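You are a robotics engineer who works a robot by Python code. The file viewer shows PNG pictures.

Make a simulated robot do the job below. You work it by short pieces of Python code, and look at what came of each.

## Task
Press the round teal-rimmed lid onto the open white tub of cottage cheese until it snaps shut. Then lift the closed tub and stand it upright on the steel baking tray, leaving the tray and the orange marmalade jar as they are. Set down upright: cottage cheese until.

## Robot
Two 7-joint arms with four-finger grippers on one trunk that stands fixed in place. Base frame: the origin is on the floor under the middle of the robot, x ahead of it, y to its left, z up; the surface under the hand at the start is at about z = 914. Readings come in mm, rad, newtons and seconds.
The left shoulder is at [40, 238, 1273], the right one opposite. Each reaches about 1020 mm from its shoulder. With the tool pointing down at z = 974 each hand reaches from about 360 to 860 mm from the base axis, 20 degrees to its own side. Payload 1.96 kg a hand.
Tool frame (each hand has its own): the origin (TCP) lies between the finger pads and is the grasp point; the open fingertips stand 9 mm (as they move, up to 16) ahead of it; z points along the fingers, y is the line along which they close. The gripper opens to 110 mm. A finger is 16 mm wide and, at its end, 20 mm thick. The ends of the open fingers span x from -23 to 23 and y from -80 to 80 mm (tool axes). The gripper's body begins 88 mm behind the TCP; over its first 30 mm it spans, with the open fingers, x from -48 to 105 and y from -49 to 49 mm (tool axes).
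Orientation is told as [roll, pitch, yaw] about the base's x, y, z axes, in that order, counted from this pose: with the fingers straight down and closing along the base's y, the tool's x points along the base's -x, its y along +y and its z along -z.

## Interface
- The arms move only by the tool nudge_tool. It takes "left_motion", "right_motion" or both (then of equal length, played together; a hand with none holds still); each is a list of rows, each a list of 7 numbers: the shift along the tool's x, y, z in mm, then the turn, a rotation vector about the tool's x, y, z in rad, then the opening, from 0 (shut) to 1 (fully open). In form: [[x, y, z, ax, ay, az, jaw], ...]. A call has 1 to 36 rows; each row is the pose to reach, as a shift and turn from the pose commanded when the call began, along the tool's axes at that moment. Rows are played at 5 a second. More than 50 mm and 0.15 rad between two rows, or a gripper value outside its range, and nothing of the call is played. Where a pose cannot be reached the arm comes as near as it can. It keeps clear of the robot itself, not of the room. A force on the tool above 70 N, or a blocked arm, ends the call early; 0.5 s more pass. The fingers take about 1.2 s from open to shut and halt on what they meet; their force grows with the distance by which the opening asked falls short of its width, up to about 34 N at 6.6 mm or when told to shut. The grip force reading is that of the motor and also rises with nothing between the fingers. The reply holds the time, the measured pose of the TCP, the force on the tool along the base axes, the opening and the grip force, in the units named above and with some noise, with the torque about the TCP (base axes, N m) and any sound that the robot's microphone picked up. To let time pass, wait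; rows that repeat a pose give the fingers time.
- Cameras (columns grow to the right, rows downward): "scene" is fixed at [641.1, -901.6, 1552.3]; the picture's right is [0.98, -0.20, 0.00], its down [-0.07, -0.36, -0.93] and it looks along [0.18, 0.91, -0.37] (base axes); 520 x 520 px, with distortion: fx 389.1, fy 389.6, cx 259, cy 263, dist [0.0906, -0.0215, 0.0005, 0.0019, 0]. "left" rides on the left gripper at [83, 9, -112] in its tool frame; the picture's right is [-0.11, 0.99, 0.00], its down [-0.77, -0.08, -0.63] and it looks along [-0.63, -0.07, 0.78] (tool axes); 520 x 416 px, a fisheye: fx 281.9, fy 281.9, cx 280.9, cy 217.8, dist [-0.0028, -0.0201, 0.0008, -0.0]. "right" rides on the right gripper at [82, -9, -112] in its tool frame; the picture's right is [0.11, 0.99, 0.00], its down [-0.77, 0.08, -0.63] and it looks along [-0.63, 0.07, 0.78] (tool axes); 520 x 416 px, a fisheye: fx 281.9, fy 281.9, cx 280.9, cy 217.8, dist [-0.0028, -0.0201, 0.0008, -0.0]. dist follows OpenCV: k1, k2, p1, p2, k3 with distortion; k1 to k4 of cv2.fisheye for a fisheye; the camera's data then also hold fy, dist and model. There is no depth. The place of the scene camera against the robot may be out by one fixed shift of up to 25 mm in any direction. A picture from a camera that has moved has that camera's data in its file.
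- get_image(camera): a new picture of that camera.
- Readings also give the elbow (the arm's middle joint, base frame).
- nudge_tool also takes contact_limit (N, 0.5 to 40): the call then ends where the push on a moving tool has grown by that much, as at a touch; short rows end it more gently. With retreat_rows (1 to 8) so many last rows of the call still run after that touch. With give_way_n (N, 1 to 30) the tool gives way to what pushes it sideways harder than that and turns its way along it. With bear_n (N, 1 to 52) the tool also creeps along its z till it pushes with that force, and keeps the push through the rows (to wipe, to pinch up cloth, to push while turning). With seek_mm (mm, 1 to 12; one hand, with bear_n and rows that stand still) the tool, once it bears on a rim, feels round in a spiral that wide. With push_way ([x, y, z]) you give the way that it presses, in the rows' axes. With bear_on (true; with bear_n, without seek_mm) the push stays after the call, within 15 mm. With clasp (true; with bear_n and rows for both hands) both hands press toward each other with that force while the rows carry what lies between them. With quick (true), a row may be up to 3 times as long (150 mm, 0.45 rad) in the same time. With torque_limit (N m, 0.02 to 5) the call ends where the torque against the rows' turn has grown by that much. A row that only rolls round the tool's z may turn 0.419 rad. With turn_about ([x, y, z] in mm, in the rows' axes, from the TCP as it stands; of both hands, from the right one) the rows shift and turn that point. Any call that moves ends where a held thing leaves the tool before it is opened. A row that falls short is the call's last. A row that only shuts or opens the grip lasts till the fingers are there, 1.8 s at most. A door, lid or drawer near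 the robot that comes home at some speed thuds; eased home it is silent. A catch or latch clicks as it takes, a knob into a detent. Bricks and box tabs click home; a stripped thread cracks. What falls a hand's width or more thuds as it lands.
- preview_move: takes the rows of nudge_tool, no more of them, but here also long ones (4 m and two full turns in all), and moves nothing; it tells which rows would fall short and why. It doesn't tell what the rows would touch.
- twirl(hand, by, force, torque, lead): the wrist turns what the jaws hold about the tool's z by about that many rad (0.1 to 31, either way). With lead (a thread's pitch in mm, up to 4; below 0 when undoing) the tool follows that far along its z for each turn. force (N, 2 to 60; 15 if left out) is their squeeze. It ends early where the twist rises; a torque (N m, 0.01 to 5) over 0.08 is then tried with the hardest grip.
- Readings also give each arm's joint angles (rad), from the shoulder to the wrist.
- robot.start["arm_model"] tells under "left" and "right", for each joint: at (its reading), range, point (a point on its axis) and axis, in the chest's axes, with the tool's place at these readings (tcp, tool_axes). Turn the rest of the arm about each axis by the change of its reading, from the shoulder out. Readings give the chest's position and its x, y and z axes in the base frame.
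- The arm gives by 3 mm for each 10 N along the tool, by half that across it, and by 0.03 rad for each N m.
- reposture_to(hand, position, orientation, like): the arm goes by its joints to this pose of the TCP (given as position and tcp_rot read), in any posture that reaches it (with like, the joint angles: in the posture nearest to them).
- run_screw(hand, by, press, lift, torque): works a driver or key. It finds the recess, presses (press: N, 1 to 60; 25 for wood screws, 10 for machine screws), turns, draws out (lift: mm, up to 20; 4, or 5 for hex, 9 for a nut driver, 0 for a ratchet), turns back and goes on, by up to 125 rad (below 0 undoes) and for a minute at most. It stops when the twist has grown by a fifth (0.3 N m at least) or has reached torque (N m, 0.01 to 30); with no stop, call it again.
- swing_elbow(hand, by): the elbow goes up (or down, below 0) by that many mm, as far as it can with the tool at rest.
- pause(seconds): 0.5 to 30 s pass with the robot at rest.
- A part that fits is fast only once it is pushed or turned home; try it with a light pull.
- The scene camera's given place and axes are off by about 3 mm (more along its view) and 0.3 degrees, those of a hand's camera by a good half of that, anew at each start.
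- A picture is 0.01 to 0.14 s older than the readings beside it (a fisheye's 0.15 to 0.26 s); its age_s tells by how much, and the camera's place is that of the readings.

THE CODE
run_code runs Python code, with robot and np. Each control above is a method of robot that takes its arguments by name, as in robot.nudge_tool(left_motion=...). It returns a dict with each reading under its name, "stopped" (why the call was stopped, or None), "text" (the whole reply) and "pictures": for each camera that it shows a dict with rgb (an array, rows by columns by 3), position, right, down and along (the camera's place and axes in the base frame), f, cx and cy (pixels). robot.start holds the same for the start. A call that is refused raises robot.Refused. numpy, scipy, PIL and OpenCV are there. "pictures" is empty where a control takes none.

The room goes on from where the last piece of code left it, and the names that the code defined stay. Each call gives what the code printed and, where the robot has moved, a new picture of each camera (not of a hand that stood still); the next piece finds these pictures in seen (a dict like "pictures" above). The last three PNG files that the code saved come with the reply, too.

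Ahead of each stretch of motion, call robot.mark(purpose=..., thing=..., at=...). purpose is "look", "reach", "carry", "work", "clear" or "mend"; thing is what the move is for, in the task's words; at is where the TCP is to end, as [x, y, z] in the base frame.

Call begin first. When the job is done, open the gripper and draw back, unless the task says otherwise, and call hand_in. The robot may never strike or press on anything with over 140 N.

Request:
begin()

```text
The code runs in /workdir/runs/start0.
time_s: 0.0
left_position: [306.6, 199.7, 1350.5]
left_tcp_rot: [-0.001, 0.003, 0.106]
left_ft_force: [0.4, 0.2, -1.0]
left_moment: [0.05, 0.0, 0.02]
left_finger_gap: 110.2
left_finger_force: 0.1
left_joint angles: [2.056, 0.747, -1.098, 2.255, -1.669, 2.423, -2.222]
left_elbow: [340.5, 520.3, 1448.8]
right_position: [351.3, -102.2, 1383.6]
right_tcp_rot: [0.002, 0.001, 0.103]
right_ft_force: [-0.5, 0.0, 0.0]
right_moment: [-0.01, 0.0, 0.02]
right_finger_gap: 110.0
right_finger_force: 0.0
right_joint angles: [2.164, 0.517, -1.267, 2.025, -1.655, 2.292, -2.389]
right_elbow: [367.7, -428.3, 1504.1]
chest position: [-0.2, -0.1, 1274.0]
chest axes: [[1.0, 0.0, 0.0], [0.0, 1.0, 0.0], [0.0, 0.0, 1.0]]
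at 0 s; pictures: scene, right, left
```

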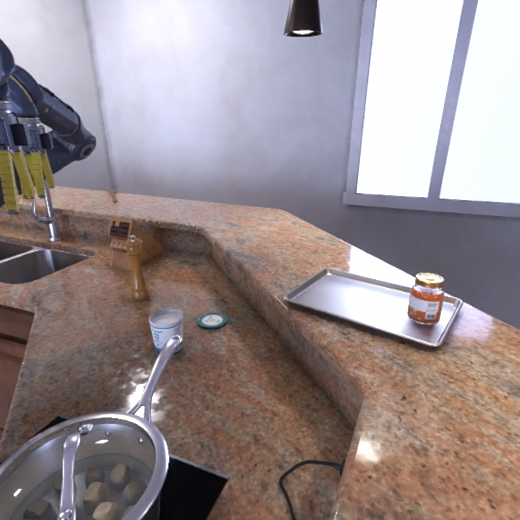

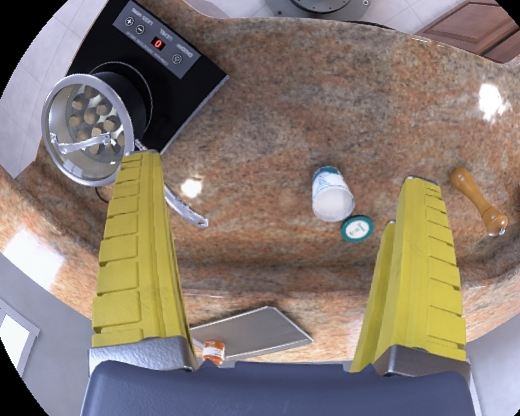

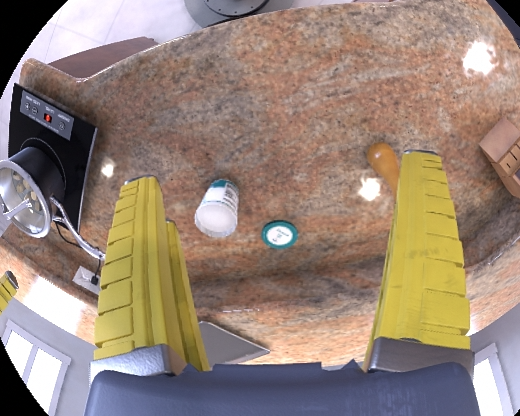

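```python
import cv2
from PIL import Image
P=robot.start['pictures']
for k,v in P.items():
    print(k,{a:b for a,b in v.items() if a!='rgb'})
print(robot.start.keys())
print(robot.start['arm_model'])
def crop(p,box,s,name):
    im=Image.fromarray(np.asarray(p['rgb']).astype(np.uint8)).crop(box)
    im=im.resize((im.width*s,im.height*s),Image.BICUBIC); im.save(name)
crop(P['scene'],(120,270,250,380),8,'a.png')
crop(P['right'],(290,150,390,250),9,'b.png')
crop(P['left'],(185,160,315,260),8,'c.png')
```

```text
scene {'position': array([ 641.1, -901.6, 1552.3]), 'right': array([ 0.9803, -0.1976,  0.    ]), 'down': array([-0.0728, -0.3615, -0.9295]), 'along': array([ 0.1836,  0.9112, -0.3687]), 'f': 389.1, 'cx': 259.0, 'cy': 263.0, 'fy': 389.6, 'dist': array([ 0.0906, -0.0215,  0.0005,  0.0019,  0.    ]), 'model': 'radial', 'age_s': 0.021}
right {'position': array([ 270.9, -117.9, 1496.7]), 'right': array([-0.2072,  0.9783,  0.0022]), 'down': array([0.7601, 0.1595, 0.6301]), 'along': array([ 0.616 ,  0.1322, -0.7766]), 'f': 281.9, 'cx': 280.9, 'cy': 217.8, 'fy': 281.9, 'dist': array([-0.0028, -0.0201,  0.0008, -0.    ]), 'model': 'fisheye', 'age_s': 0.229}
left {'position': array([ 223. ,  200. , 1461.5]), 'right': array([ 7.0e-04,  1.0e+00, -4.1e-03]), 'down': array([0.7773, 0.002 , 0.6292]), 'along': array([ 0.6292, -0.0036, -0.7773]), 'f': 281.9, 'cx': 280.9, 'cy': 217.8, 'fy': 281.9, 'dist': array([-0.0028, -0.0201,  0.0008, -0.    ]), 'model': 'fisheye', 'age_s': 0.171}
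dict_keys(['stopped', 'text', 'time_s', 'left_position', 'left_tcp_rot', 'left_ft_force', 'left_moment', 'left_finger_gap', 'left_finger_force', 'left_joint angles', 'left_elbow', 'right_position', 'right_tcp_rot', 'right_ft_force', 'right_moment', 'right_finger_gap', 'right_finger_force', 'right_joint angles', 'right_elbow', 'chest position', 'chest axes', 'pictures', 'arm_model'])
{'left': {'at': [2.0567, 0.7477, -1.09746, 2.25427, -1.66871, 2.42164, -2.22146], 'range': [[-1.15192, 2.96706], [-0.40143, 2.56563], [-2.56563, 2.56563], [0.03491, 2.51327], [-2.86234, 2.86234], [-2.86234, 2.86234], [-3.00197, 3.00197]], 'point': [[40.0, 161.1, 0.0], [40.0, 238.3, 0.0], [126.1, 328.6, 45.5], [337.6, 517.6, 174.2], [343.4, 418.6, 232.0], [306.1, 200.1, 305.7], [306.1, 200.0, 250.7]], 'axis': [[0.0, -1.0, 0.0], [-0.467, 0.0, 0.8842], [-0.6484, -0.6799, -0.3425], [0.6898, -0.3343, -0.6423], [0.1596, 0.9354, -0.3155], [0.6301, 0.5954, 0.4985], [0.0008, 0.0019, 1.0]], 'slides': [False, False, False, False, False, False, False], 'tcp': [306.0, 199.7, 77.8], 'tool_axes': [[-0.9944, -0.1058, 0.001], [-0.1058, 0.9944, -0.0018], [-0.0008, -0.0019, -1.0]]}, 'right': {'at': [2.16473, 0.51662, -1.26746, 2.02511, -1.65387, 2.29092, -2.38988], 'range': [[-1.15192, 2.96706], [-0.40143, 2.56563], [-2.56563, 2.56563], [0.03491, 2.51327], [-2.86234, 2.86234], [-2.86234, 2.86234], [-3.00197, 3.00197]], 'point': [[40.0, -161.1, 0.0], [40.0, -238.3, 0.0], [135.7, -303.9, 64.6], [366.2, -429.5, 232.3], [378.2, -326.3, 281.2], [351.3, -101.5, 338.6], [351.2, -101.4, 283.6]], 'axis': [[0.0, -1.0, 0.0], [0.5597, 0.0, -0.8287], [0.7205, -0.494, 0.4866], [-0.6564, -0.2597, 0.7083], [-0.1154, 0.9624, 0.246], [-0.6539, 0.5688, -0.4988], [-0.0007, 0.0016, -1.0]], 'slides': [False, False, False, False, False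, False, False], 'tcp': [351.1, -101.2, 110.8], 'tool_axes': [[-0.9946, -0.1034, 0.0005], [-0.1034, 0.9946, 0.0017], [-0.0007, 0.0016, -1.0]]}}
at 0 s; pictures: a.png, b.png, c.png
```

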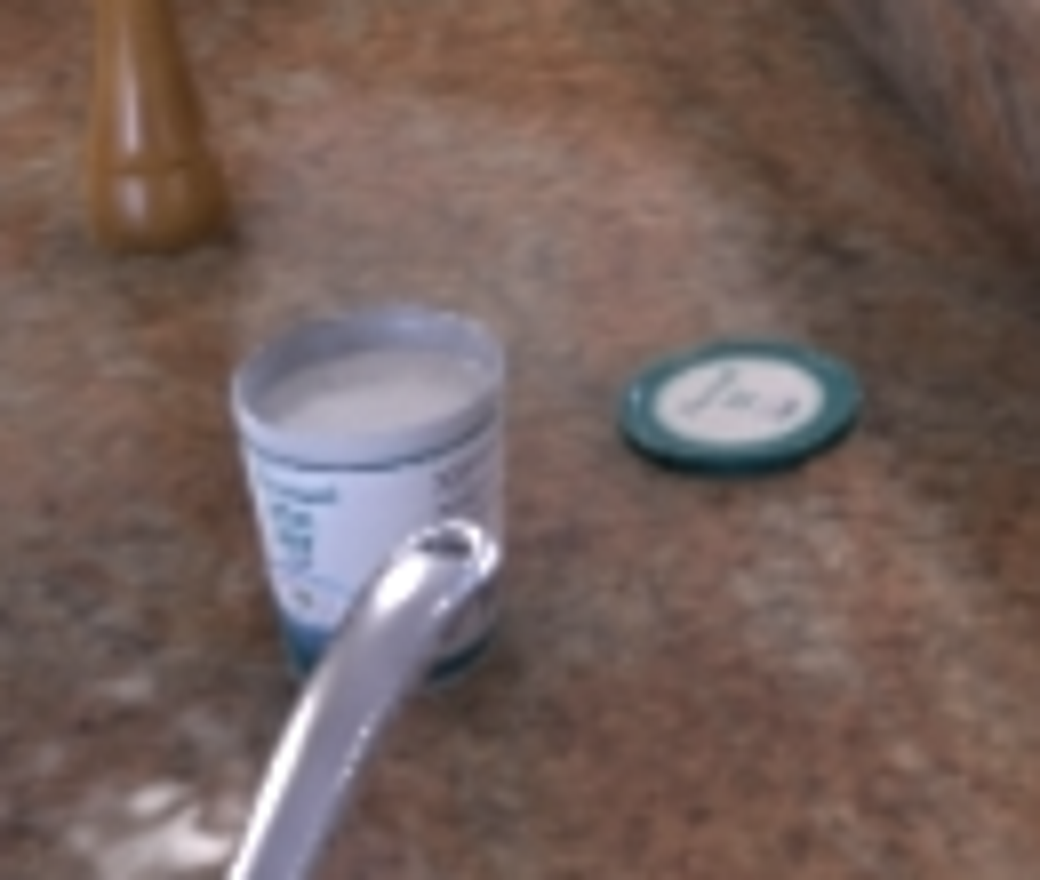

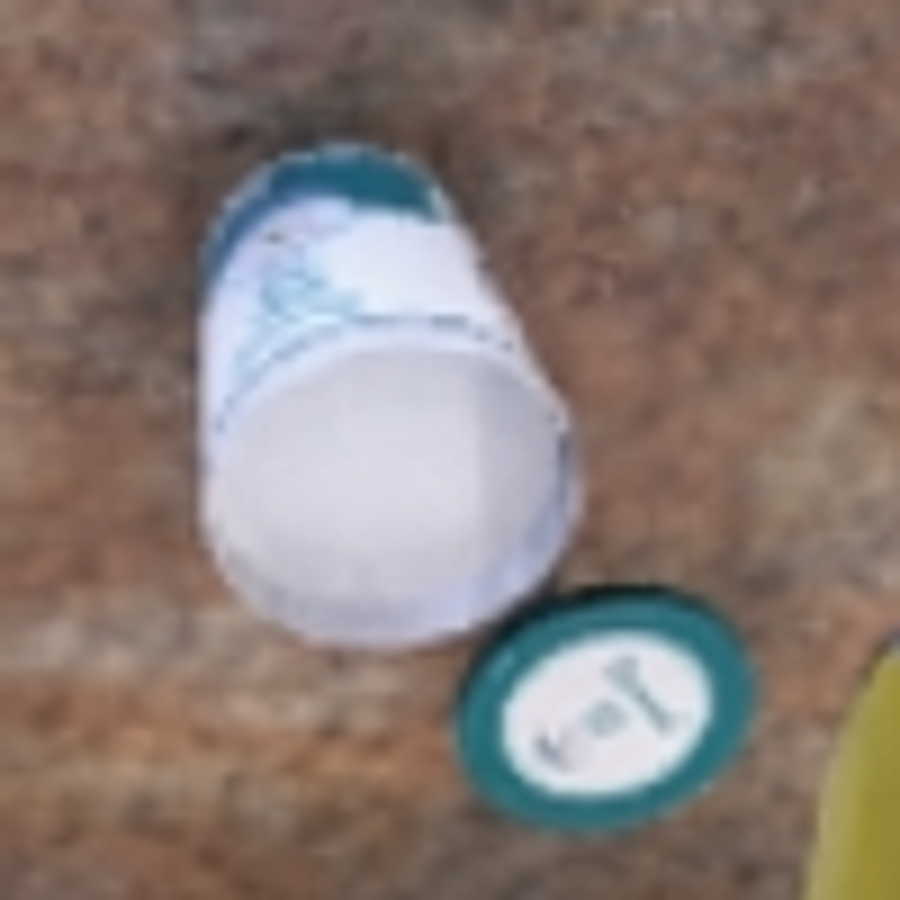

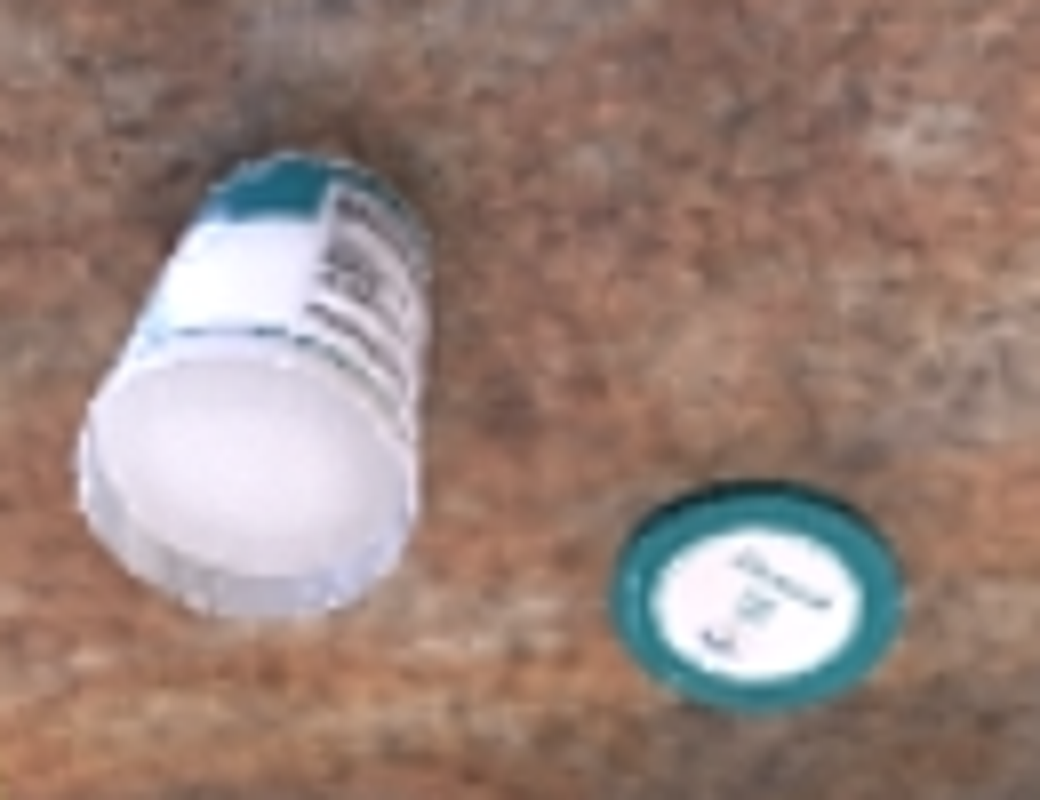

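```python
from scipy.spatial.transform import Rotation as Rot
from scipy.optimize import least_squares
np.set_printoptions(precision=2,suppress=True)
def KM(p): return np.array([[p['f'],0,p['cx']],[0,p.get('fy',p['f']),p['cy']],[0,0,1.]])
def RM(p):
    R=np.array([p['right'],p['down'],p['along']],float).T
    u,s,vt=np.linalg.svd(R); return u@vt
def rays(p,uv):
    uv=np.array(uv,float).reshape(-1,1,2)
    if p['model']=='fisheye': n=cv2.fisheye.undistortPoints(uv,KM(p),np.array(p['dist'],float))
    else: n=cv2.undistortPoints(uv,KM(p),np.array(p['dist'],float))
    n=n.reshape(-1,2); d=np.c_[n,np.ones(len(n))]@RM(p).T
    return d/np.linalg.norm(d,axis=1)[:,None]
def proj(p,X):
    c=(np.array(X,float).reshape(-1,3)-p['position'])@RM(p)
    if p['model']=='fisheye':
        r=np.hypot(c[:,0],c[:,1]); th=np.arctan2(r,c[:,2]); k=p['dist']
        td=th*(1+k[0]*th**2+k[1]*th**4+k[2]*th**6+k[3]*th**8)
        return np.c_[p['cx']+p['f']*td*c[:,0]/r,p['cy']+p['fy']*td*c[:,1]/r]
    return cv2.projectPoints(c,np.zeros(3),np.zeros(3),KM(p),np.array(p['dist'],float))[0].reshape(-1,2)
def onz(p,uv,z):
    d=rays(p,uv); return p['position']+d*((z-p['position'][2])/d[:,2])[:,None]
def tri(*obs):
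    A=np.zeros((3,3));b=np.zeros(3)
    for p,uv in obs:
        d=rays(p,uv)[0];M=np.eye(3)-np.outer(d,d);A+=M;b+=M@p['position']
    X=np.linalg.solve(A,b)
    return X,[proj(p,X)[0]-uv for p,uv in obs]
S,R,L=P['scene'],P['right'],P['left']
def uc(box,s,x,y): return (box[0]+x/s-.5,box[1]+y/s-.5)
print('lid',tri((R,uc((290,150),9,607,713)),(L,uc((185,160),8,757,604))))
print('lid',tri((S,uc((120,270),8,738,398)),(R,uc((290,150),9,607,713)),(L,uc((185,160),8,757,604))))
print('tub',tri((R,uc((290,150),9,390,494)),(L,uc((185,160),8,249,484))))
print('tub',tri((S,uc((120,270),8,370,377)),(R,uc((290,150),9,390,494)),(L,uc((185,160),8,249,484))))
crop(P['scene'],(270,250,480,370),5,'a.png')
crop(P['right'],(170,290,330,380),6,'b.png')
crop(P['left'],(170,290,330,380),6,'c.png')
```

```text
lid (array([717.6 , 193.18, 924.15]), [array([-0.02, -0.66]), array([0.12, 0.7 ])])
lid (array([710.4 , 191.17, 931.14]), [array([ 0.63, -0.26]), array([ 0.8 , -1.04]), array([-0.7 ,  0.48])])
tub (array([ 588.65,   62.92, 1019.97]), [array([-0.  , -0.75]), array([0.13, 0.76])])
tub (array([ 581.04,   62.26, 1027.45]), [array([ 1.33, -0.48]), array([ 1.36, -1.57]), array([-1.38,  0.22])])
at 0 s; pictures: a.png, b.png, c.png
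```

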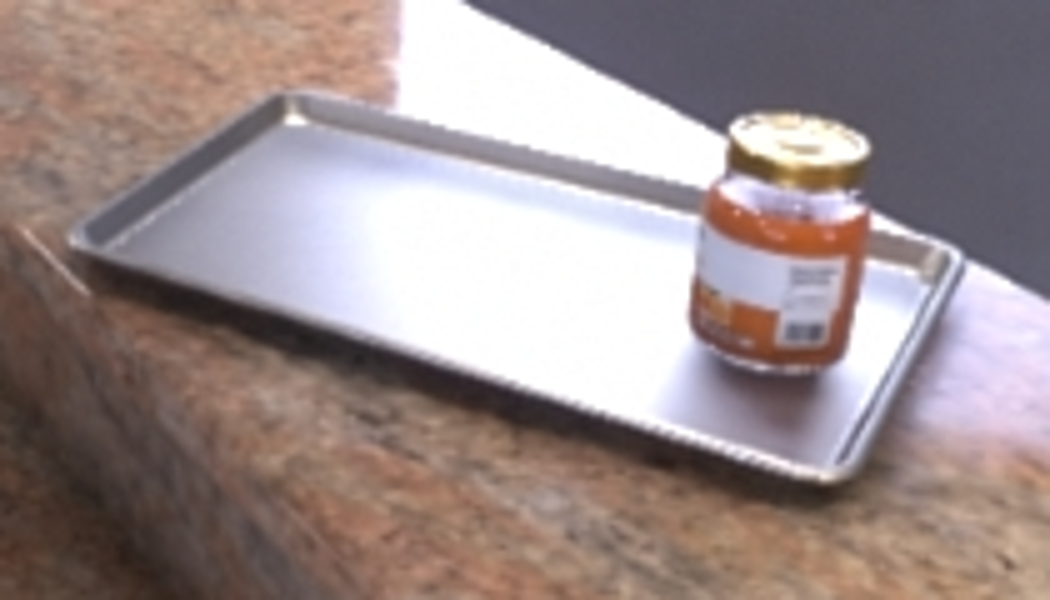

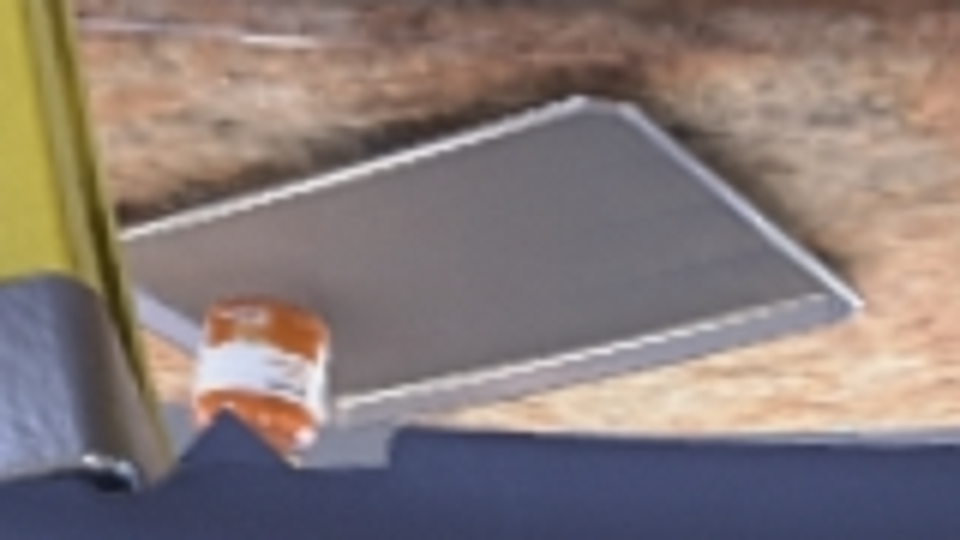

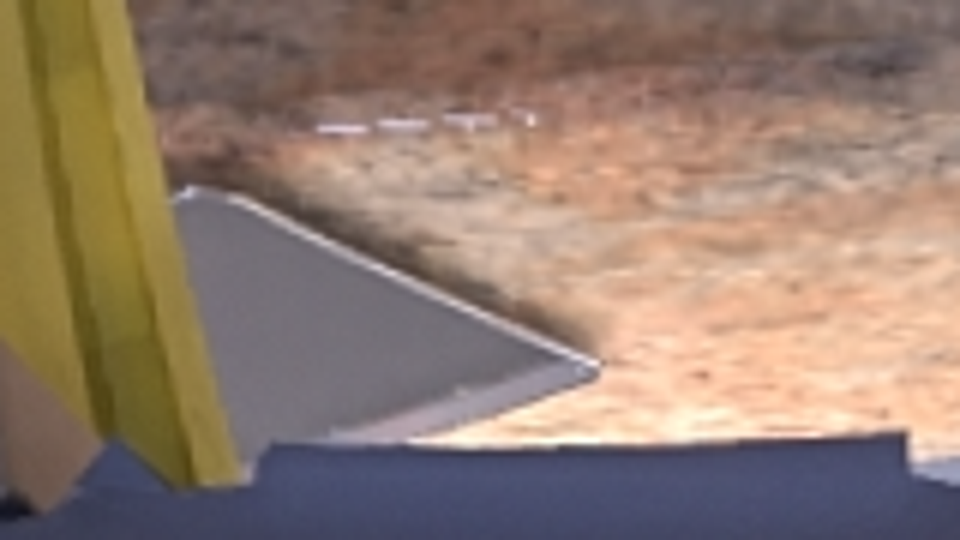

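```python
s=lambda x,y:uc((270,250),5,x,y); h=lambda x,y:uc((170,290),6,x,y)
print('near corner',tri((R,h(605,100)),(L,h(212,190))), tri((S,s(72,240)),(R,h(605,100)),(L,h(212,190))))
print('far corner',tri((R,h(860,305)),(L,h(600,368))), tri((S,s(283,93)),(R,h(860,305)),(L,h(600,368))))
for z in (1060,1075,1090):
    print(z,onz(S,[s(72,240),s(290,92),s(962,255),s(840,482)],z), onz(S,[s(768,345)],z-15))
r=lambda x,y:uc((290,150),9,x,y); l=lambda x,y:uc((185,160),8,x,y)
print('lid L',onz(L,[l(610,598),l(908,608),l(757,715),l(757,497)],924))
print('lid R',onz(R,[r(455,735),r(758,690),r(595,835),r(620,600)],924))
print('tub L',onz(L,[l(80,475),l(420,490),l(255,618),l(245,350)],1020))
print('tub R',onz(R,[r(200,500),r(583,480),r(385,648),r(395,343)],1020))
print('base',onz(L,[l(305,153),l(430,240),l(200,210)],914),onz(R,[r(340,145),r(200,265),r(445,200)],914))
print('mill',tri((S,(141,295)),(R,(461,178)),(L,(381,155))),tri((S,(133,238)),(R,(499,227))))
print('handle',tri((S,(177,338)),(R,(204,223)),(L,(100,255))), tri((S,(177,338)),(R,(204,223))))
```

```text
near corner (array([ 901.43,  -12.26, 1080.65]), [array([-0.03, -0.51]), array([0.07, 0.49])]) (array([ 888.82,  -11.08, 1088.22]), [array([0.47, 0.2 ]), array([ 1.22, -0.6 ]), array([-0.93,  0.57])])
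far corner (array([1081.65,  161.39, 1082.23]), [array([-0.03, -0.36]), array([0.06, 0.36])]) (array([1069.21,  159.93, 1088.22]), [array([0.27, 0.2 ]), array([ 0.8 , -0.41]), array([-0.58,  0.49])])
1060 [[ 902.92   44.54 1060.  ]
 [1100.11  227.05 1060.  ]
 [1370.15  -62.74 1060.  ]
 [1173.48 -246.79 1060.  ]] [[1230.24 -109.23 1045.  ]]
1075 [[ 894.95   15.71 1075.  ]
 [1086.13  192.66 1075.  ]
 [1347.94  -88.3  1075.  ]
 [1157.25 -266.75 1075.  ]] [[1212.82 -132.66 1060.  ]]
1090 [[ 886.97  -13.12 1090.  ]
 [1072.14  158.27 1090.  ]
 [1325.73 -113.86 1090.  ]
 [1141.03 -286.7  1090.  ]] [[1195.4  -156.09 1075.  ]]
lid L [[712.91 145.4  924.  ]
 [716.97 241.76 924.  ]
 [766.28 192.62 924.  ]
 [670.31 193.09 924.  ]]
lid R [[738.15 149.69 924.  ]
 [701.39 239.26 924.  ]
 [770.08 210.5  924.  ]
 [677.11 181.24 924.  ]]
tub L [[ 583.75   17.22 1020.  ]
 [ 588.4   107.91 1020.  ]
 [ 633.85   57.37 1020.  ]
 [ 543.78   68.19 1020.  ]]
tub R [[ 601.78   19.75 1020.  ]
 [ 576.49  108.27 1020.  ]
 [ 635.9    77.46 1020.  ]
 [ 549.76   51.34 1020.  ]]
base [[551.03  63.99 914.  ]
 [581.37  97.85 914.  ]
 [569.83  29.93 914.  ]] [[555.64  55.49 914.  ]
 [599.47  29.16 914.  ]
 [565.11  88.18 914.  ]]
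mill (array([478.67, 414.44, 934.14]), [array([ 0.46, -0.88]), array([-0.8 , -2.19]), array([0.64, 1.16])]) (array([ 476.17,  396.44, 1149.62]), [array([ 0., -0.]), array([-0.  , -0.01])])
handle (array([ 611.98, -189.89, 1113.53]), [array([-0.24, -0.59]), array([-1.32, -1.71]), array([1.15, 1.06])]) (array([ 613.81, -188.04, 1112.62]), [array([ 0.7, -0.8]), array([-0.27, -1.11])])
at 0 s; pictures: none, as the robot has not moved
```

```python
from scipy.spatial.transform import Slerp
from scipy.interpolate import CubicSpline, PchipInterpolator
R0=np.diag([-1.,1,-1])
def rpy2R(e): return Rot.from_euler('xyz',e).as_matrix()@R0
def R2rpy(Rm): return Rot.from_matrix(Rm@R0.T).as_euler('xyz')
def down(yaw): return rpy2R([0,0,yaw])
def side(psi,a):
    z=np.array([np.cos(a)*np.cos(psi),np.cos(a)*np.sin(psi),-np.sin(a)])
    x=np.array([np.sin(a)*np.cos(psi),np.sin(a)*np.sin(psi),np.cos(a)])
    return np.c_[x,np.cross(z,x),z]
last=robot.start
def pose(h,rd=None):
    rd=rd or last
    return np.array(rd[h+'_position'],float),rpy2R(rd[h+'_tcp_rot'])
def torows(p0,Rm0,lst):
    return [[*(Rm0.T@(np.array(p,float)-p0)),*Rot.from_matrix(Rm0.T@Rm).as_rotvec(),float(j)] for p,Rm,j in lst]
def Rz(t): return Rot.from_rotvec([0,0,t]).as_matrix()
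a=np.radians(18)
for h,psi0,psi1 in (('right',0.5,0.23),('left',-0.3,-0.26)):
  for sg in (1,-1):
    p0,Rm0=pose(h)
    g=np.array([588,63,978.]); Rg=side(psi0,a)
    pre=g-Rg[:,2]*110
    lst=[]
    for t in (.25,.5,.75,1):
        # blend: pitch 90->a, roll pi->0
        roll0=sg*np.pi+(psi0-0.104)
        lst.append((p0+(pre-p0)*t, side(psi0,np.pi/2+(a-np.pi/2)*t)@Rz(roll0*(1-t)),1))
    lst+=[(g,Rg,1),((640,50,1170),Rg,1),((990,-14,1170),side(psi1,a),1),((990,-14,1130),side(psi1,a),1),((1005,-14,1130),side(psi1,a),1),((1020,-14,1130),side(psi1,a),1)]
    try:
        out=robot.preview_move(**{h+'_motion':torows(p0,Rm0,lst)})
        print(h,sg,out['text'])
    except robot.Refused as e: print(h,sg,'ref',e)
print(side(.5,np.pi/2)@Rz(np.pi+.5-.104),pose('right')[1])
```

```text
right 1 right hand would fall short: row 2, 3, 4, 5, 6, 7, 8, 9, 10 (row 2: joint 4, 7 at its end (1 is at the shoulder); short by 6.0 mm and 0.052 rad; no clear posture reaches the last pose from here)
right -1 right hand would fall short: row 2, 3, 4, 5, 6, 7, 8, 9, 10 (row 2: joint 4 at its end (1 is at the shoulder); short by 5.0 mm and 0.035 rad; no clear posture reaches the last pose from here)
left 1 left hand would fall short: row 2, 3, 4, 5, 6, 7, 8, 9, 10 (row 2: joint 4 at its end (1 is at the shoulder); short by 92.0 mm and 0.698 rad; no clear posture reaches the last pose from here)
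left -1 left hand would fall short: row 2, 3, 4, 5, 6, 7, 8, 9, 10 (row 2: joint 4 at its end (1 is at the shoulder); short by 93.0 mm and 0.873 rad; no clear posture reaches the last pose from here)
[[-0.99 -0.1   0.  ]
 [-0.1   0.99  0.  ]
 [-0.    0.   -1.  ]] [[-0.99 -0.1  -0.  ]
 [-0.1   0.99  0.  ]
 [ 0.    0.   -1.  ]]
at 0 s; pictures: scene
```

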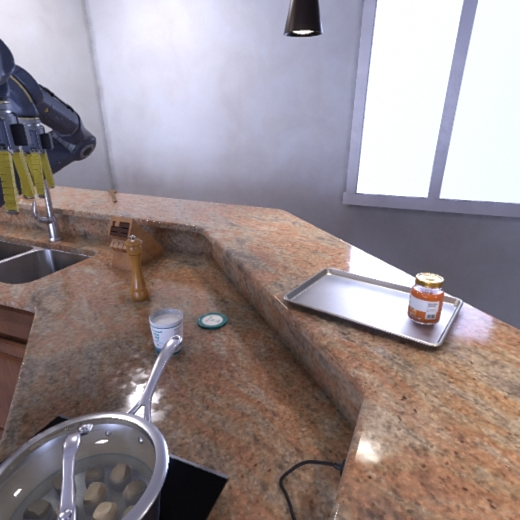

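```python
AM=robot.start['arm_model']; CH=np.array(robot.start['chest position'])
def fk(h,q,pts=False):
    m=AM[h]; Rm=np.eye(3); t=np.zeros(3); PP=[]
    for i in range(7):
        ax=np.array(m['axis'][i]);ax=ax/np.linalg.norm(ax); pt=np.array(m['point'][i])
        PP.append(Rm@pt+t+CH)
        Ri=Rot.from_rotvec(ax*(q[i]-m['at'][i])).as_matrix()
        t=Rm@(pt-Ri@pt)+t; Rm=Rm@Ri
    p=Rm@np.array(m['tcp'])+t+CH; T=Rm@np.array(m['tool_axes']).T
    return (p,T,np.array(PP)) if pts else (p,T)
def ik(h,p,T,q0,w=0.3):
    rg=np.array(AM[h]['range']); q0=np.clip(q0,rg[:,0]+.021,rg[:,1]-.021)
    def f(q):
        a,b=fk(h,q); return np.r_[a-p,300*Rot.from_matrix(b@T.T).as_rotvec(),w*(q-q0)]
    o=least_squares(f,q0,bounds=(rg[:,0]+.02,rg[:,1]-.02),max_nfev=60)
    return o.x,np.linalg.norm(o.fun[:6])
for h in ('left','right'):
    q=np.array(AM[h]['at'])
    for q4 in (0.035,0.1,0.2,0.3,0.5,0.8,1.5,2.25,2.51):
        q[3]=q4; p,T,PP=fk(h,q,True); print(h,q4,np.linalg.norm(PP[5]-PP[1]).round(1),np.linalg.norm(PP[6]-PP[1]).round(1),end=' | ')
    print()
rng=np.random.default_rng(0)
for h,psi in (('right',.23),('left',-.26)):
  rg=np.array(AM[h]['range'])
  for ad in (10,20):
    for roll in (0,np.pi):
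        res=[ik(h,np.array([995,-14,1130.]),side(psi,np.radians(ad))@Rz(roll),rng.uniform(rg[:,0],rg[:,1])) for _ in range(5)]
        res.sort(key=lambda r:r[1]); print(h,ad,roll,[(r[0].round(2),round(r[1],1)) for r in res[:2]])
```

```text
left 0.035 787.1 770.8 | left 0.1 788.4 770.7 | left 0.2 788.8 769.0 | left 0.3 787.2 765.4 | left 0.5 778.3 752.6 | left 0.8 750.7 719.8 | left 1.5 623.9 584.7 | left 2.25 408.5 369.0 | left 2.51 321.1 285.0 | 
right 0.035 787.1 774.8 | right 0.1 788.4 774.7 | right 0.2 788.8 773.1 | right 0.3 787.3 769.6 | right 0.5 778.4 757.0 | right 0.8 750.8 724.3 | right 1.5 623.9 589.0 | right 2.25 408.5 372.0 | right 2.51 321.1 287.3 | 
right 10 0 [(array([ 1.17, -0.38,  0.46,  0.66,  2.84,  0.47, -0.53]), np.float64(11.1)), (array([ 1.56, -0.02, -2.04,  0.53, -2.84,  0.31,  1.59]), np.float64(19.6))]
right 10 3.141592653589793 [(array([ 1.13, -0.2 , -0.21,  0.66,  2.84,  0.47, -2.98]), np.float64(16.5)), (array([ 1.56, -0.03, -2.05,  0.53, -2.84,  0.31, -1.54]), np.float64(19.6))]
right 20 0 [(array([ 1.49,  0.04, -1.59,  0.61, -2.6 ,  0.5 ,  0.82]), np.float64(0.0)), (array([ 1.47, -0.25,  0.78,  0.05,  2.32,  0.35, -0.16]), np.float64(17.2))]
right 20 3.141592653589793 [(array([ 1.69, -0.06, -2.43,  0.61,  0.94, -0.26,  1.65]), np.float64(0.0)), (array([ 1.25, -0.38,  0.56,  0.61,  2.67,  0.67,  2.58]), np.float64(0.0))]
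left 10 0 [(array([ 1.62, -0.38,  2.55,  0.51, -0.05, -0.31,  0.82]), np.float64(7.6)), (array([ 1.63, -0.38,  2.55,  0.53,  2.84,  0.31, -2.39]), np.float64(9.6))]
left 10 3.141592653589793 [(array([ 1.3 , -0.02, -1.08,  0.61,  0.2 , -0.42,  1.04]), np.float64(0.0)), (array([ 1.63, -0.38,  2.55,  0.53,  2.84,  0.31,  0.75]), np.float64(9.6))]
left 20 0 [(array([ 1.27, -0.37,  0.49,  0.53, -0.12, -0.62,  2.98]), np.float64(0.0)), (array([ 1.25, -0.31,  0.19,  0.53,  2.84,  0.64, -0.32]), np.float64(0.0))]
left 20 3.141592653589793 [(array([ 1.59, -0.05, -2.03,  0.53, -2.29,  0.34, -2.11]), np.float64(0.0)), (array([ 1.61, -0.06, -2.14,  0.53,  1.06, -0.31,  1.27]), np.float64(0.0))]
at 0 s; pictures: none, as the robot has not moved
```

```python
crop(P['scene'],(0,330,230,520),4,'a.png')
crop(P['right'],(30,50,230,240),5,'b.png')
print('ladle end',tri((S,(66,516)),(R,(56,143))))
print('handle root',tri((S,(140,410)),(R,(135,150)),(L,(55,208))))
for z in (1100,1130,1160):
    print(z,onz(R,[(42,125),(85,74),(133,130),(95,186)],z).round(), onz(S,[(165,460),(100,413),(0,468)],z).round())
def blend(p0,Rm0,p1,psi,a,t,sg=-1,bulge=(0,0,0)):
    y0=R2rpy(Rm0)[2]
    roll0=sg*np.pi+(psi-y0)
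    return p0+(p1-p0)*t+np.array(bulge)*4*t*(1-t), side(psi,np.pi/2+(a-np.pi/2)*t)@Rz(roll0*(1-t))
h='right'; a=np.radians(23)
for psi0 in (0.25,0.5):
  for sg in (-1,1):
    p0,Rm0=pose(h)
    g=np.array([588,63,978.]); Rg=side(psi0,a); pre=g-Rg[:,2]*95
    lst=[(*blend(p0,Rm0,pre,psi0,a,t,sg,(60,0,20)),1) for t in np.linspace(0,1,9)[1:]]
    psi1=0.2
    lst+=[(g,Rg,1),((620,60,1170),Rg,1),((800,30,1170),side((psi0+psi1)/2,a),1),((990,-14,1170),side(psi1,a),1),((990,-14,1130),side(psi1,a),1),((1000,-14,1130),side(psi1,a),1),((1010,-14,1130),side(psi1,a),1)]
    out=robot.preview_move(**{h+'_motion':torows(p0,Rm0,lst)})
    print(psi0,sg,out['text'])
    if sg==-1:
      q=np.array(last[h+'_joint angles'])
      for p,T,j in lst:
        q,e=ik(h,np.array(p,float),T,q); PP=fk(h,q,True)[2]; print(np.round(p),q,round(e,1),PP[3].round(),PP[5].round())
```

```text
ladle end (array([ 489.96, -517.19, 1092.47]), [array([ 8.42, -5.34]), array([-1.84, -4.02])])
handle root (array([ 529.66, -335.43, 1057.27]), [array([-10.37,   7.72]), array([3.15, 6.47]), array([0.25, 2.59])])
1100 [[ 457. -541. 1100.]
 [ 361. -417. 1100.]
 [ 456. -322. 1100.]
 [ 582. -420. 1100.]] [[ 595. -475. 1100.]
 [ 493. -363. 1100.]
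 [ 383. -438. 1100.]]
1130 [[ 443. -509. 1130.]
 [ 354. -394. 1130.]
 [ 442. -306. 1130.]
 [ 558. -397. 1130.]] [[ 598. -504. 1130.]
 [ 503. -399. 1130.]
 [ 400. -469. 1130.]]
1160 [[ 429. -477. 1160.]
 [ 347. -372. 1160.]
 [ 428. -291. 1160.]
 [ 535. -374. 1160.]] [[ 601. -532. 1160.]
 [ 512. -435. 1160.]
 [ 417. -500. 1160.]]
0.25 -1 right hand would fall short: row 7, 8, 9, 10, 11, 12 (row 7: joint 5 at its end (1 is at the shoulder); short by 50.0 mm and 0.384 rad; another posture of the arm reaches the last pose)
[ 397.  -84. 1346.] [ 2.08  0.5  -1.27  2.08 -1.83  2.21 -1.97] 0.0 [ 387. -424. 1478.] [ 364.  -92. 1572.]
[ 434.  -66. 1306.] [ 1.97  0.48 -1.27  2.14 -2.05  2.16 -1.53] 0.0 [ 410. -415. 1442.] [ 371.  -82. 1525.]
[ 465.  -48. 1264.] [ 1.85  0.45 -1.27  2.22 -2.3   2.15 -1.1 ] 0.0 [ 432. -404. 1398.] [ 371.  -72. 1470.]
[ 487.  -30. 1219.] [ 1.72  0.42 -1.3   2.29 -2.6   2.18 -0.7 ] 0.0 [ 450. -390. 1347.] [ 366.  -62. 1409.]
[ 503.  -12. 1172.] [ 1.67  0.4  -1.45  2.36 -2.84  2.11 -0.19] 0.0 [ 458. -379. 1320.] [ 355.  -50. 1342.]
[ 510.    5. 1122.] [ 2.12  0.18 -2.16  2.39 -2.84  1.51  1.05] 0.0 [ 425. -290. 1487.] [ 341.  -38. 1268.]
[ 511.   23. 1070.] [ 2.37 -0.36 -2.51  2.32 -2.84  1.27  2.15] 37.7 [ 344.  -64. 1546.] [ 325.   12. 1210.]
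[ 503.   41. 1015.] [ 2.19 -0.38 -2.46  2.24 -2.84  1.5   2.36] 74.9 [ 383.  -54. 1487.] [ 319.   46. 1163.]
[588.  63. 978.] [ 2.05 -0.38 -2.55  1.96 -2.84  1.38  2.28] 73.2 [ 412.  -58. 1436.] [ 393.   77. 1119.]
[ 620   60 1170] [ 2.4  -0.2  -2.5   2.08 -2.84  1.12  2.33] 21.1 [ 349. -132. 1574.] [ 420.   26. 1275.]
[ 800   30 1170] [ 2.09  0.04 -2.44  1.6  -2.84  0.87  1.97] 3.6 [ 436. -236. 1473.] [ 597.  -15. 1262.]
[ 990  -14 1170] [ 1.74 -0.03 -2.27  0.65 -2.06  0.39  1.08] 0.0 [ 479. -201. 1326.] [ 785.  -56. 1259.]
[ 990  -14 1130] [ 1.68 -0.03 -2.27  0.63 -2.19  0.37  1.19] 0.0 [ 481. -199. 1300.] [ 785.  -56. 1219.]
[1000  -14 1130] [ 1.63 -0.06 -2.22  0.5  -2.    0.35  0.95] 0.0 [ 480. -184. 1281.] [ 795.  -56. 1219.]
[1010  -14 1130] [ 1.55 -0.13 -2.02  0.26 -1.75  0.36  0.47] 0.0 [ 474. -150. 1250.] [ 805.  -56. 1219.]
0.25 1 right hand would fall short: row 3, 4, 7, 8, 9, 10, 11, 12 (row 3: joint 7 at its end (1 is at the shoulder); short by 32.0 mm and 0.262 rad; another posture of the arm reaches the last pose)
0.5 -1 right hand would fall short: row 6, 7, 8, 9, 10, 11, 12 (row 6: joint 5 at its end (1 is at the shoulder); short by 4.0 mm and 0.035 rad; another posture of the arm reaches the last pose)
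[ 398.  -87. 1346.] [ 2.06  0.52 -1.26  2.08 -1.82  2.19 -1.99] 0.0 [ 387. -432. 1471.] [ 368. -103. 1572.]
[ 436.  -71. 1306.] [ 1.94  0.52 -1.23  2.14 -2.01  2.11 -1.59] 0.0 [ 408. -433. 1427.] [ 379. -103. 1525.]
[ 468.  -56. 1264.] [ 1.8   0.52 -1.21  2.22 -2.24  2.06 -1.19] 0.0 [ 427. -431. 1375.] [ 383. -102. 1470.]
[ 491.  -41. 1219.] [ 1.64  0.51 -1.2   2.3  -2.51  2.04 -0.81] 0.0 [ 440. -427. 1313.] [ 381. -101. 1409.]
[ 508.  -25. 1172.] [ 1.49  0.5  -1.25  2.37 -2.79  1.99 -0.43] 0.0 [ 442. -424. 1252.] [ 374.  -98. 1342.]
[ 516.  -10. 1122.] [ 1.99  0.43 -2.04  2.4  -2.84  1.32  0.76] 7.7 [ 425. -397. 1428.] [ 367.  -92. 1275.]
[ 518.    6. 1070.] [ 1.92  0.4  -2.04  2.32 -2.84  1.27  1.09] 67.1 [ 439. -383. 1403.] [ 389.  -77. 1251.]
[ 511.   21. 1015.] [-0.14 -0.33 -0.08  2.25 -2.84  1.16 -1.11] 104.2 [ 15. -93. 855.] [ 325. -132. 1000.]
[588.  63. 978.] [ 0.02 -0.38 -0.07  1.95 -2.84  1.03 -1.13] 95.6 [ 82. -71. 865.] [410. -85. 973.]
[ 620   60 1170] [ 2.    0.32 -2.01  2.07 -2.84  1.12  1.47] 42.9 [ 435. -350. 1441.] [ 457.  -35. 1302.]
[ 800   30 1170] [ 1.91  0.25 -2.11  1.59 -2.84  0.86  1.53] 9.4 [ 457. -320. 1402.] [ 608.  -41. 1268.]
[ 990  -14 1170] [ 1.6   0.04 -1.76  0.65 -2.39  0.58  0.8 ] 0.0 [ 483. -222. 1283.] [ 785.  -56. 1259.]
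[ 990  -14 1130] [ 1.55  0.03 -1.76  0.63 -2.47  0.54  0.87] 0.0 [ 483. -219. 1258.] [ 785.  -56. 1219.]
[1000  -14 1130] [ 1.53 -0.02 -1.73  0.5  -2.34  0.49  0.73] 0.0 [ 481. -196. 1253.] [ 795.  -56. 1219.]
[1010  -14 1130] [ 1.5  -0.12 -1.61  0.26 -2.13  0.43  0.4 ] 0.0 [ 474. -152. 1244.] [ 805.  -56. 1219.]
0.5 1 right hand would fall short: row 2, 3, 4, 5, 6, 7, 8, 9, 10, 11, 12, 13, 14 (row 2: joint 7 at its end (1 is at the shoulder); short by 6.0 mm and 0.052 rad; another posture of the arm reaches the last pose)
at 0 s; pictures: scene, a.png, b.png
```

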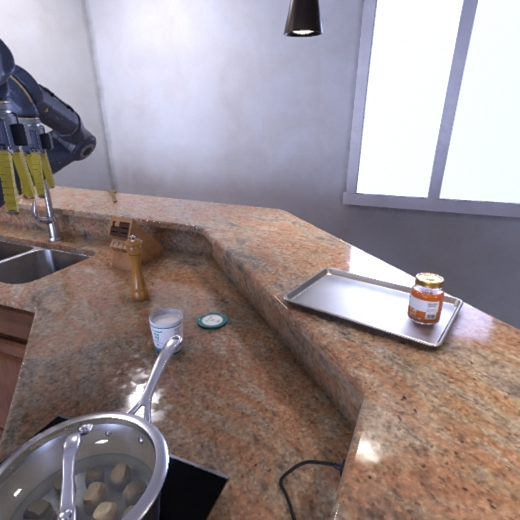

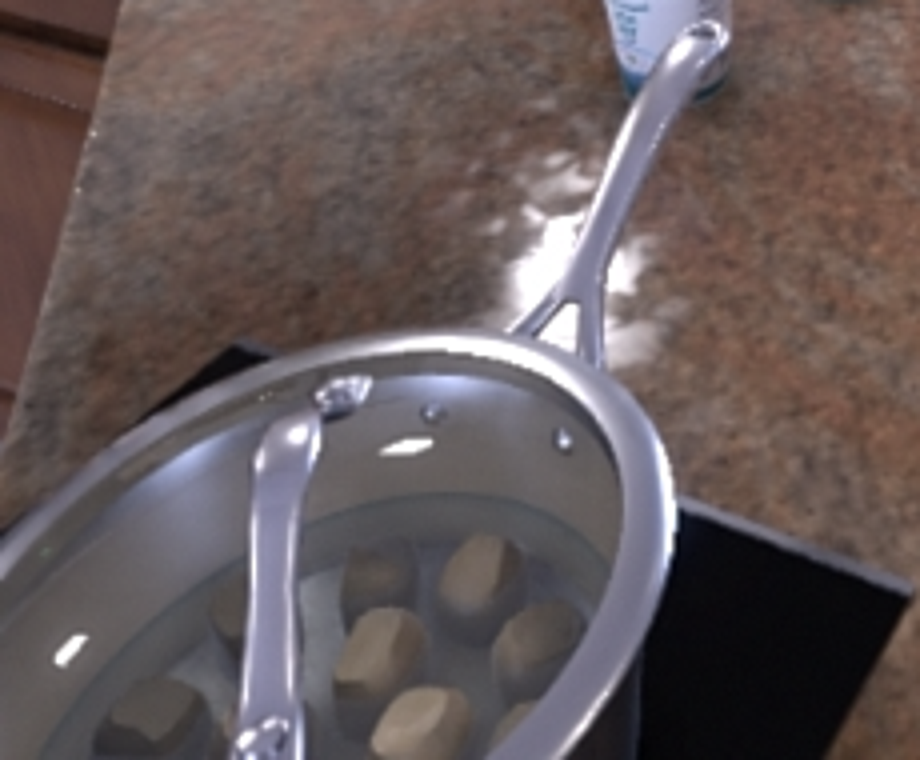

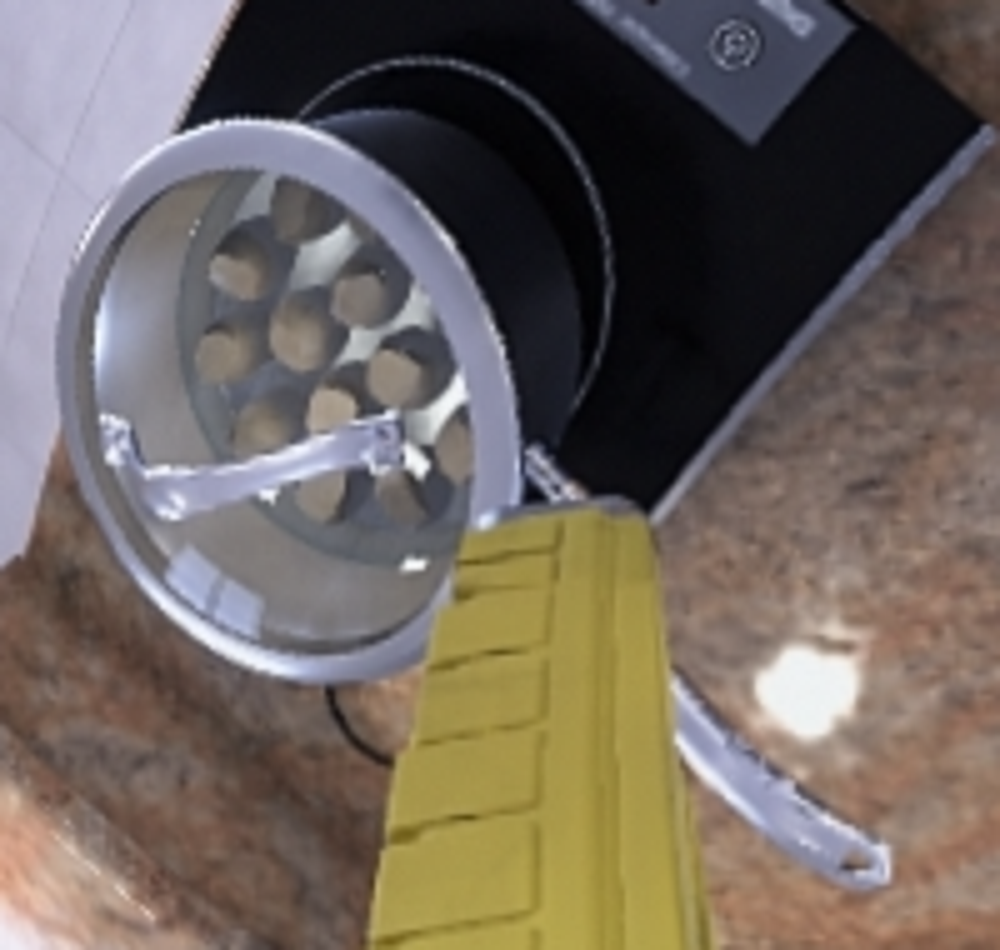

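```python
def ikz(h,p,T,ez,q0):
    def f(q):
        a_,b,PP=fk(h,q,True); return np.r_[a_-p,300*Rot.from_matrix(b@T.T).as_rotvec(),0.3*(PP[3][2]-ez)]
    o=least_squares(f,q0,max_nfev=50); q=(o.x+np.pi)%(2*np.pi)-np.pi
    return q,np.linalg.norm(o.fun),fk(h,q,True)[2]
a=np.radians(24)
for h,psis in (('right',(0.3,0.6,0.9,1.2)),('left',(0,-0.3,-0.6,-0.9))):
  for psi in psis:
    for ez in (1200,1300):
        o=[]
        for q0 in ([1.4,.4,-1.4,2,-3.0,1.2,0.5],[1.4,.4,-1.4,2,0.5,-1.2,-2.5]):
            q,e,PP=ikz(h,np.array([588,63,978.]),side(psi,a),ez,np.array(q0)); o.append(q)
        print(h,psi,ez,o[0],o[1][4:],round(e,1),PP[3].round(),PP[5].round())
for h,psis in (('right',(0,0.2,0.4)),('left',(-0.05,-.25,-.45))):
  for psi in psis:
    for ez in (1250,1290):
        o=[]
        for q0 in ([1.5,.05,-1.6,.6,-2.6,.5,0.5],[1.5,.05,-1.6,.6,0.5,-.5,-2.5]):
            q,e,PP=ikz(h,np.array([990,-14,1130.]),side(psi,a),ez,np.array(q0)); o.append(q)
        print(h,psi,ez,o[0],o[1][4:],round(e,1),PP[3].round(),PP[5].round())
```

```text
right 0.3 1200 [ 1.43  0.22 -2.02  2.06  2.64  1.79  1.36] [ 0.61 -1.79 -0.67] 0.0 [ 472. -308. 1200.] [ 389.    1. 1071.]
right 0.3 1300 [ 1.68  0.06 -2.32  2.06  2.76  1.73  1.75] [ 0.68 -1.73 -0.32] 0.0 [ 483. -239. 1300.] [ 389.    1. 1071.]
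right 0.6 1200 [ 1.43  0.37 -2.01  2.07  2.72  1.29  1.41] [ 0.29 -1.29 -1.01] 0.0 [ 456. -372. 1200.] [ 416.  -55. 1071.]
right 0.6 1300 [ 1.68  0.2  -2.34  2.07  2.65  1.33  1.8 ] [ 0.26 -1.33 -0.59] 0.0 [ 478. -305. 1300.] [ 416.  -55. 1071.]
right 0.9 1200 [ 1.42  0.49 -1.96  2.01  2.84  0.76  1.42] [ 0.09 -0.76 -1.33] 0.0 [ 438. -419. 1200.] [ 459. -100. 1071.]
right 0.9 1300 [ 1.69  0.33 -2.34  2.01  2.53  0.87  1.95] [-0.15 -0.87 -0.74] 0.0 [ 466. -358. 1300.] [ 459. -100. 1071.]
right 1.2 1200 [ 1.41  0.54 -1.92  1.87 -3.13  0.23  1.25] [ 0.12 -0.23 -1.78] 0.0 [ 428. -440. 1200.] [ 513. -131. 1071.]
right 1.2 1300 [ 1.69  0.39 -2.34  1.87 -0.82 -0.44 -0.49] [-0.82 -0.44 -0.49] 0.0 [ 458. -383. 1300.] [ 513. -131. 1071.]
left 0 1200 [ 1.43  0.38 -2.05  2.17  2.49  2.12  1.29] [ 0.81 -2.12 -0.38] 0.0 [ 456.  374. 1200.] [ 380.   63. 1071.]
left 0 1300 [ 1.68  0.2  -2.37  2.17  2.7   2.03  1.72] [ 0.92 -2.03 -0.06] 0.0 [ 478.  301. 1300.] [ 380.   63. 1071.]
left -0.3 1200 [ 1.42  0.54 -2.04  2.22  2.58  1.62  1.37] [ 0.4  -1.62 -0.8 ] 0.0 [ 427.  442. 1200.] [ 389.  125. 1071.]
left -0.3 1300 [ 1.69  0.36 -2.41  2.22  2.58  1.66  1.74] [ 0.44 -1.66 -0.4 ] 0.0 [ 462.  372. 1300.] [ 389.  125. 1071.]
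left -0.6 1200 [ 1.4   0.7  -1.99  2.18  2.69  1.07  1.41] [ 0.13 -1.07 -1.16] 0.0 [ 391.  499. 1200.] [ 416.  181. 1071.]
left -0.6 1300 [ 1.7   0.52 -2.42  2.18  2.51  1.18  1.82] [ 0.01 -1.18 -0.67] 0.0 [ 435.  438. 1300.] [ 416.  181. 1071.]
left -0.9 1200 [ 1.38  0.79 -1.92  2.07  2.89  0.51  1.38] [ 0.   -0.51 -1.51] 0.0 [ 364.  532. 1200.] [ 459.  226. 1071.]
left -0.9 1300 [ 1.71  0.63 -2.4   2.07  2.34  0.68  2.05] [-0.45 -0.68 -0.74] 0.0 [ 411.  480. 1300.] [ 459.  226. 1071.]
right 0 1250 [ 1.52 -0.07 -1.66  0.52 -2.7   0.76  0.93] [ 0.84 -0.76 -1.81] 0.0 [ 479. -176. 1250.] [ 782.  -14. 1223.]
right 0 1290 [ 1.66 -0.12 -2.28  0.52 -2.21  0.6   1.2 ] [ 1.24 -0.6  -1.64] 0.0 [ 476. -159. 1290.] [ 782.  -14. 1223.]
right 0.2 1250 [ 1.52  0.03 -1.64  0.61 -2.48  0.58  0.75] [ 0.95 -0.58 -2.1 ] 0.0 [ 482. -217. 1250.] [ 786.  -55. 1223.]
right 0.2 1290 [ 1.65 -0.01 -2.13  0.61 -2.19  0.42  1.03] [ 1.17 -0.42 -1.9 ] 0.0 [ 482. -204. 1290.] [ 786.  -55. 1223.]
right 0.4 1250 [ 1.52  0.06 -1.65  0.57 -1.92  0.41  0.21] [ 1.43 -0.41 -2.73] 0.0 [ 483. -232. 1250.] [ 798.  -95. 1223.]
right 0.4 1290 [ 1.65  0.01 -2.2   0.57 -1.31  0.2   0.24] [ 1.94 -0.2  -2.8 ] 0.0 [ 483. -218. 1290.] [ 798.  -95. 1223.]
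left -0.05 1250 [ 1.52 -0.13 -1.69  0.43 -2.59  0.68  0.88] [ 0.9  -0.68 -1.91] 0.0 [ 474.  149. 1250.] [ 782.   -4. 1223.]
left -0.05 1290 [ 1.68 -0.23 -2.66  0.43 -1.73  0.44  1.16] [ 1.64 -0.44 -1.76] 0.0 [ 468.  122. 1290.] [ 782.   -4. 1223.]
left -0.25 1250 [ 1.52 -0.03 -1.66  0.53 -2.35  0.52  0.64] [ 1.06 -0.52 -2.24] 0.0 [ 480.  191. 1250.] [ 788.   38. 1223.]
left -0.25 1290 [ 1.66 -0.09 -2.28  0.53 -1.89  0.32  0.92] [ 1.42 -0.32 -2.06] 0.0 [ 479.  174. 1290.] [ 788.   38. 1223.]
left -0.45 1250 [ 1.52 -0.01 -1.67  0.45 -1.63  0.38 -0.06] [ 1.71 -0.38 -3.01] 0.0 [ 481.  199. 1250.] [ 803.   77. 1223.]
left -0.45 1290 [ 1.67 -0.1  -2.55  0.45 -0.09  0.2  -0.64] [-3.13 -0.2   2.6 ] 0.0 [ 479.  175. 1290.] [ 803.   77. 1223.]
at 0 s; pictures: none, as the robot has not moved
```

```python
def ease(n,ramp=0.3):
    t=np.linspace(0,1,2001); v=np.minimum(1,np.minimum(t,1-t)/ramp); v=np.sin(v*np.pi/2)
    s_=np.r_[0,np.cumsum((v[1:]+v[:-1])/2)]; s_/=s_[-1]
    return np.interp(np.arange(1,n+1)/n,t,s_)
def path(p0,Rm0,j0,wps,vmax=42,wmax=0.11,ramp=0.3,nmin=3):
    Ps=np.array([p0]+[w[0] for w in wps],float); Rs=Rot.from_matrix([Rm0]+[w[1] for w in wps]); Js=[j0]+[w[2] for w in wps]
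    d=np.maximum(np.linalg.norm(np.diff(Ps,axis=0),axis=1)/vmax,(Rs[1:]*Rs[:-1].inv()).magnitude()/wmax)+1e-6
    u=np.r_[0,np.cumsum(d)]/d.sum(); fp=PchipInterpolator(u,Ps); fr=Slerp(u,Rs)
    for n in range(nmin,200):
        e=np.clip(ease(n,ramp),0,u[-1]); pp=fp(np.r_[0,e]); rr=fr(np.r_[0,e])
        if np.linalg.norm(np.diff(pp,axis=0),axis=1).max()<=vmax and (rr[1:]*rr[:-1].inv()).magnitude().max()<=wmax: break
    return [(fp(x),fr(x).as_matrix(),np.interp(x,u,Js)) for x in e]
CMD={h:[*pose(h),1.0] for h in ('left','right')}
def show(o,h):
    print('t',o['time_s'],'stopped',o['stopped']); 
    for k in ('position','tcp_rot','ft_force','moment','finger_gap','finger_force','joint angles','elbow'): print(' ',k,o.get(h+'_'+k))
    print([l for l in o['text'].split('\n') if not l.startswith(('left_','right_','chest','time'))])
def play(h,lst,**kw):
    global last
    p0,Rm0,j0=CMD[h]
    o=robot.nudge_tool(**{h+'_motion':torows(p0,Rm0,lst)},**kw); last=o
    CMD[h]=[np.array(lst[-1][0],float),lst[-1][1],lst[-1][2]]
    if o['stopped'] or 'bear_n' in kw: CMD[h][0]=pose(h,o)[0]
    show(o,h); return o
lst=path(*CMD['left'],[((665,193,1050),down(-0.2),1)])
pv=robot.preview_move(left_motion=torows(*CMD['left'][:2],lst+[((717,193,925),down(-.2),1),((717,193,1060),down(-.2),1),((588,63,1060),down(-.2),1),((588,63,1020),down(-.2),1)]))
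print(len(lst),pv['text'])
if 'short' not in pv['text']:
    robot.mark(purpose='reach',thing='round teal-rimmed lid',at=[717,193,926])
    o=play('left',lst)
```

```text
15 left hand would fall short: row 17 (row 17: joint 7 at its end (1 is at the shoulder); short by 67.0 mm and 0.0 rad; another posture of the arm reaches the last pose)
at 0 s; pictures: scene
```

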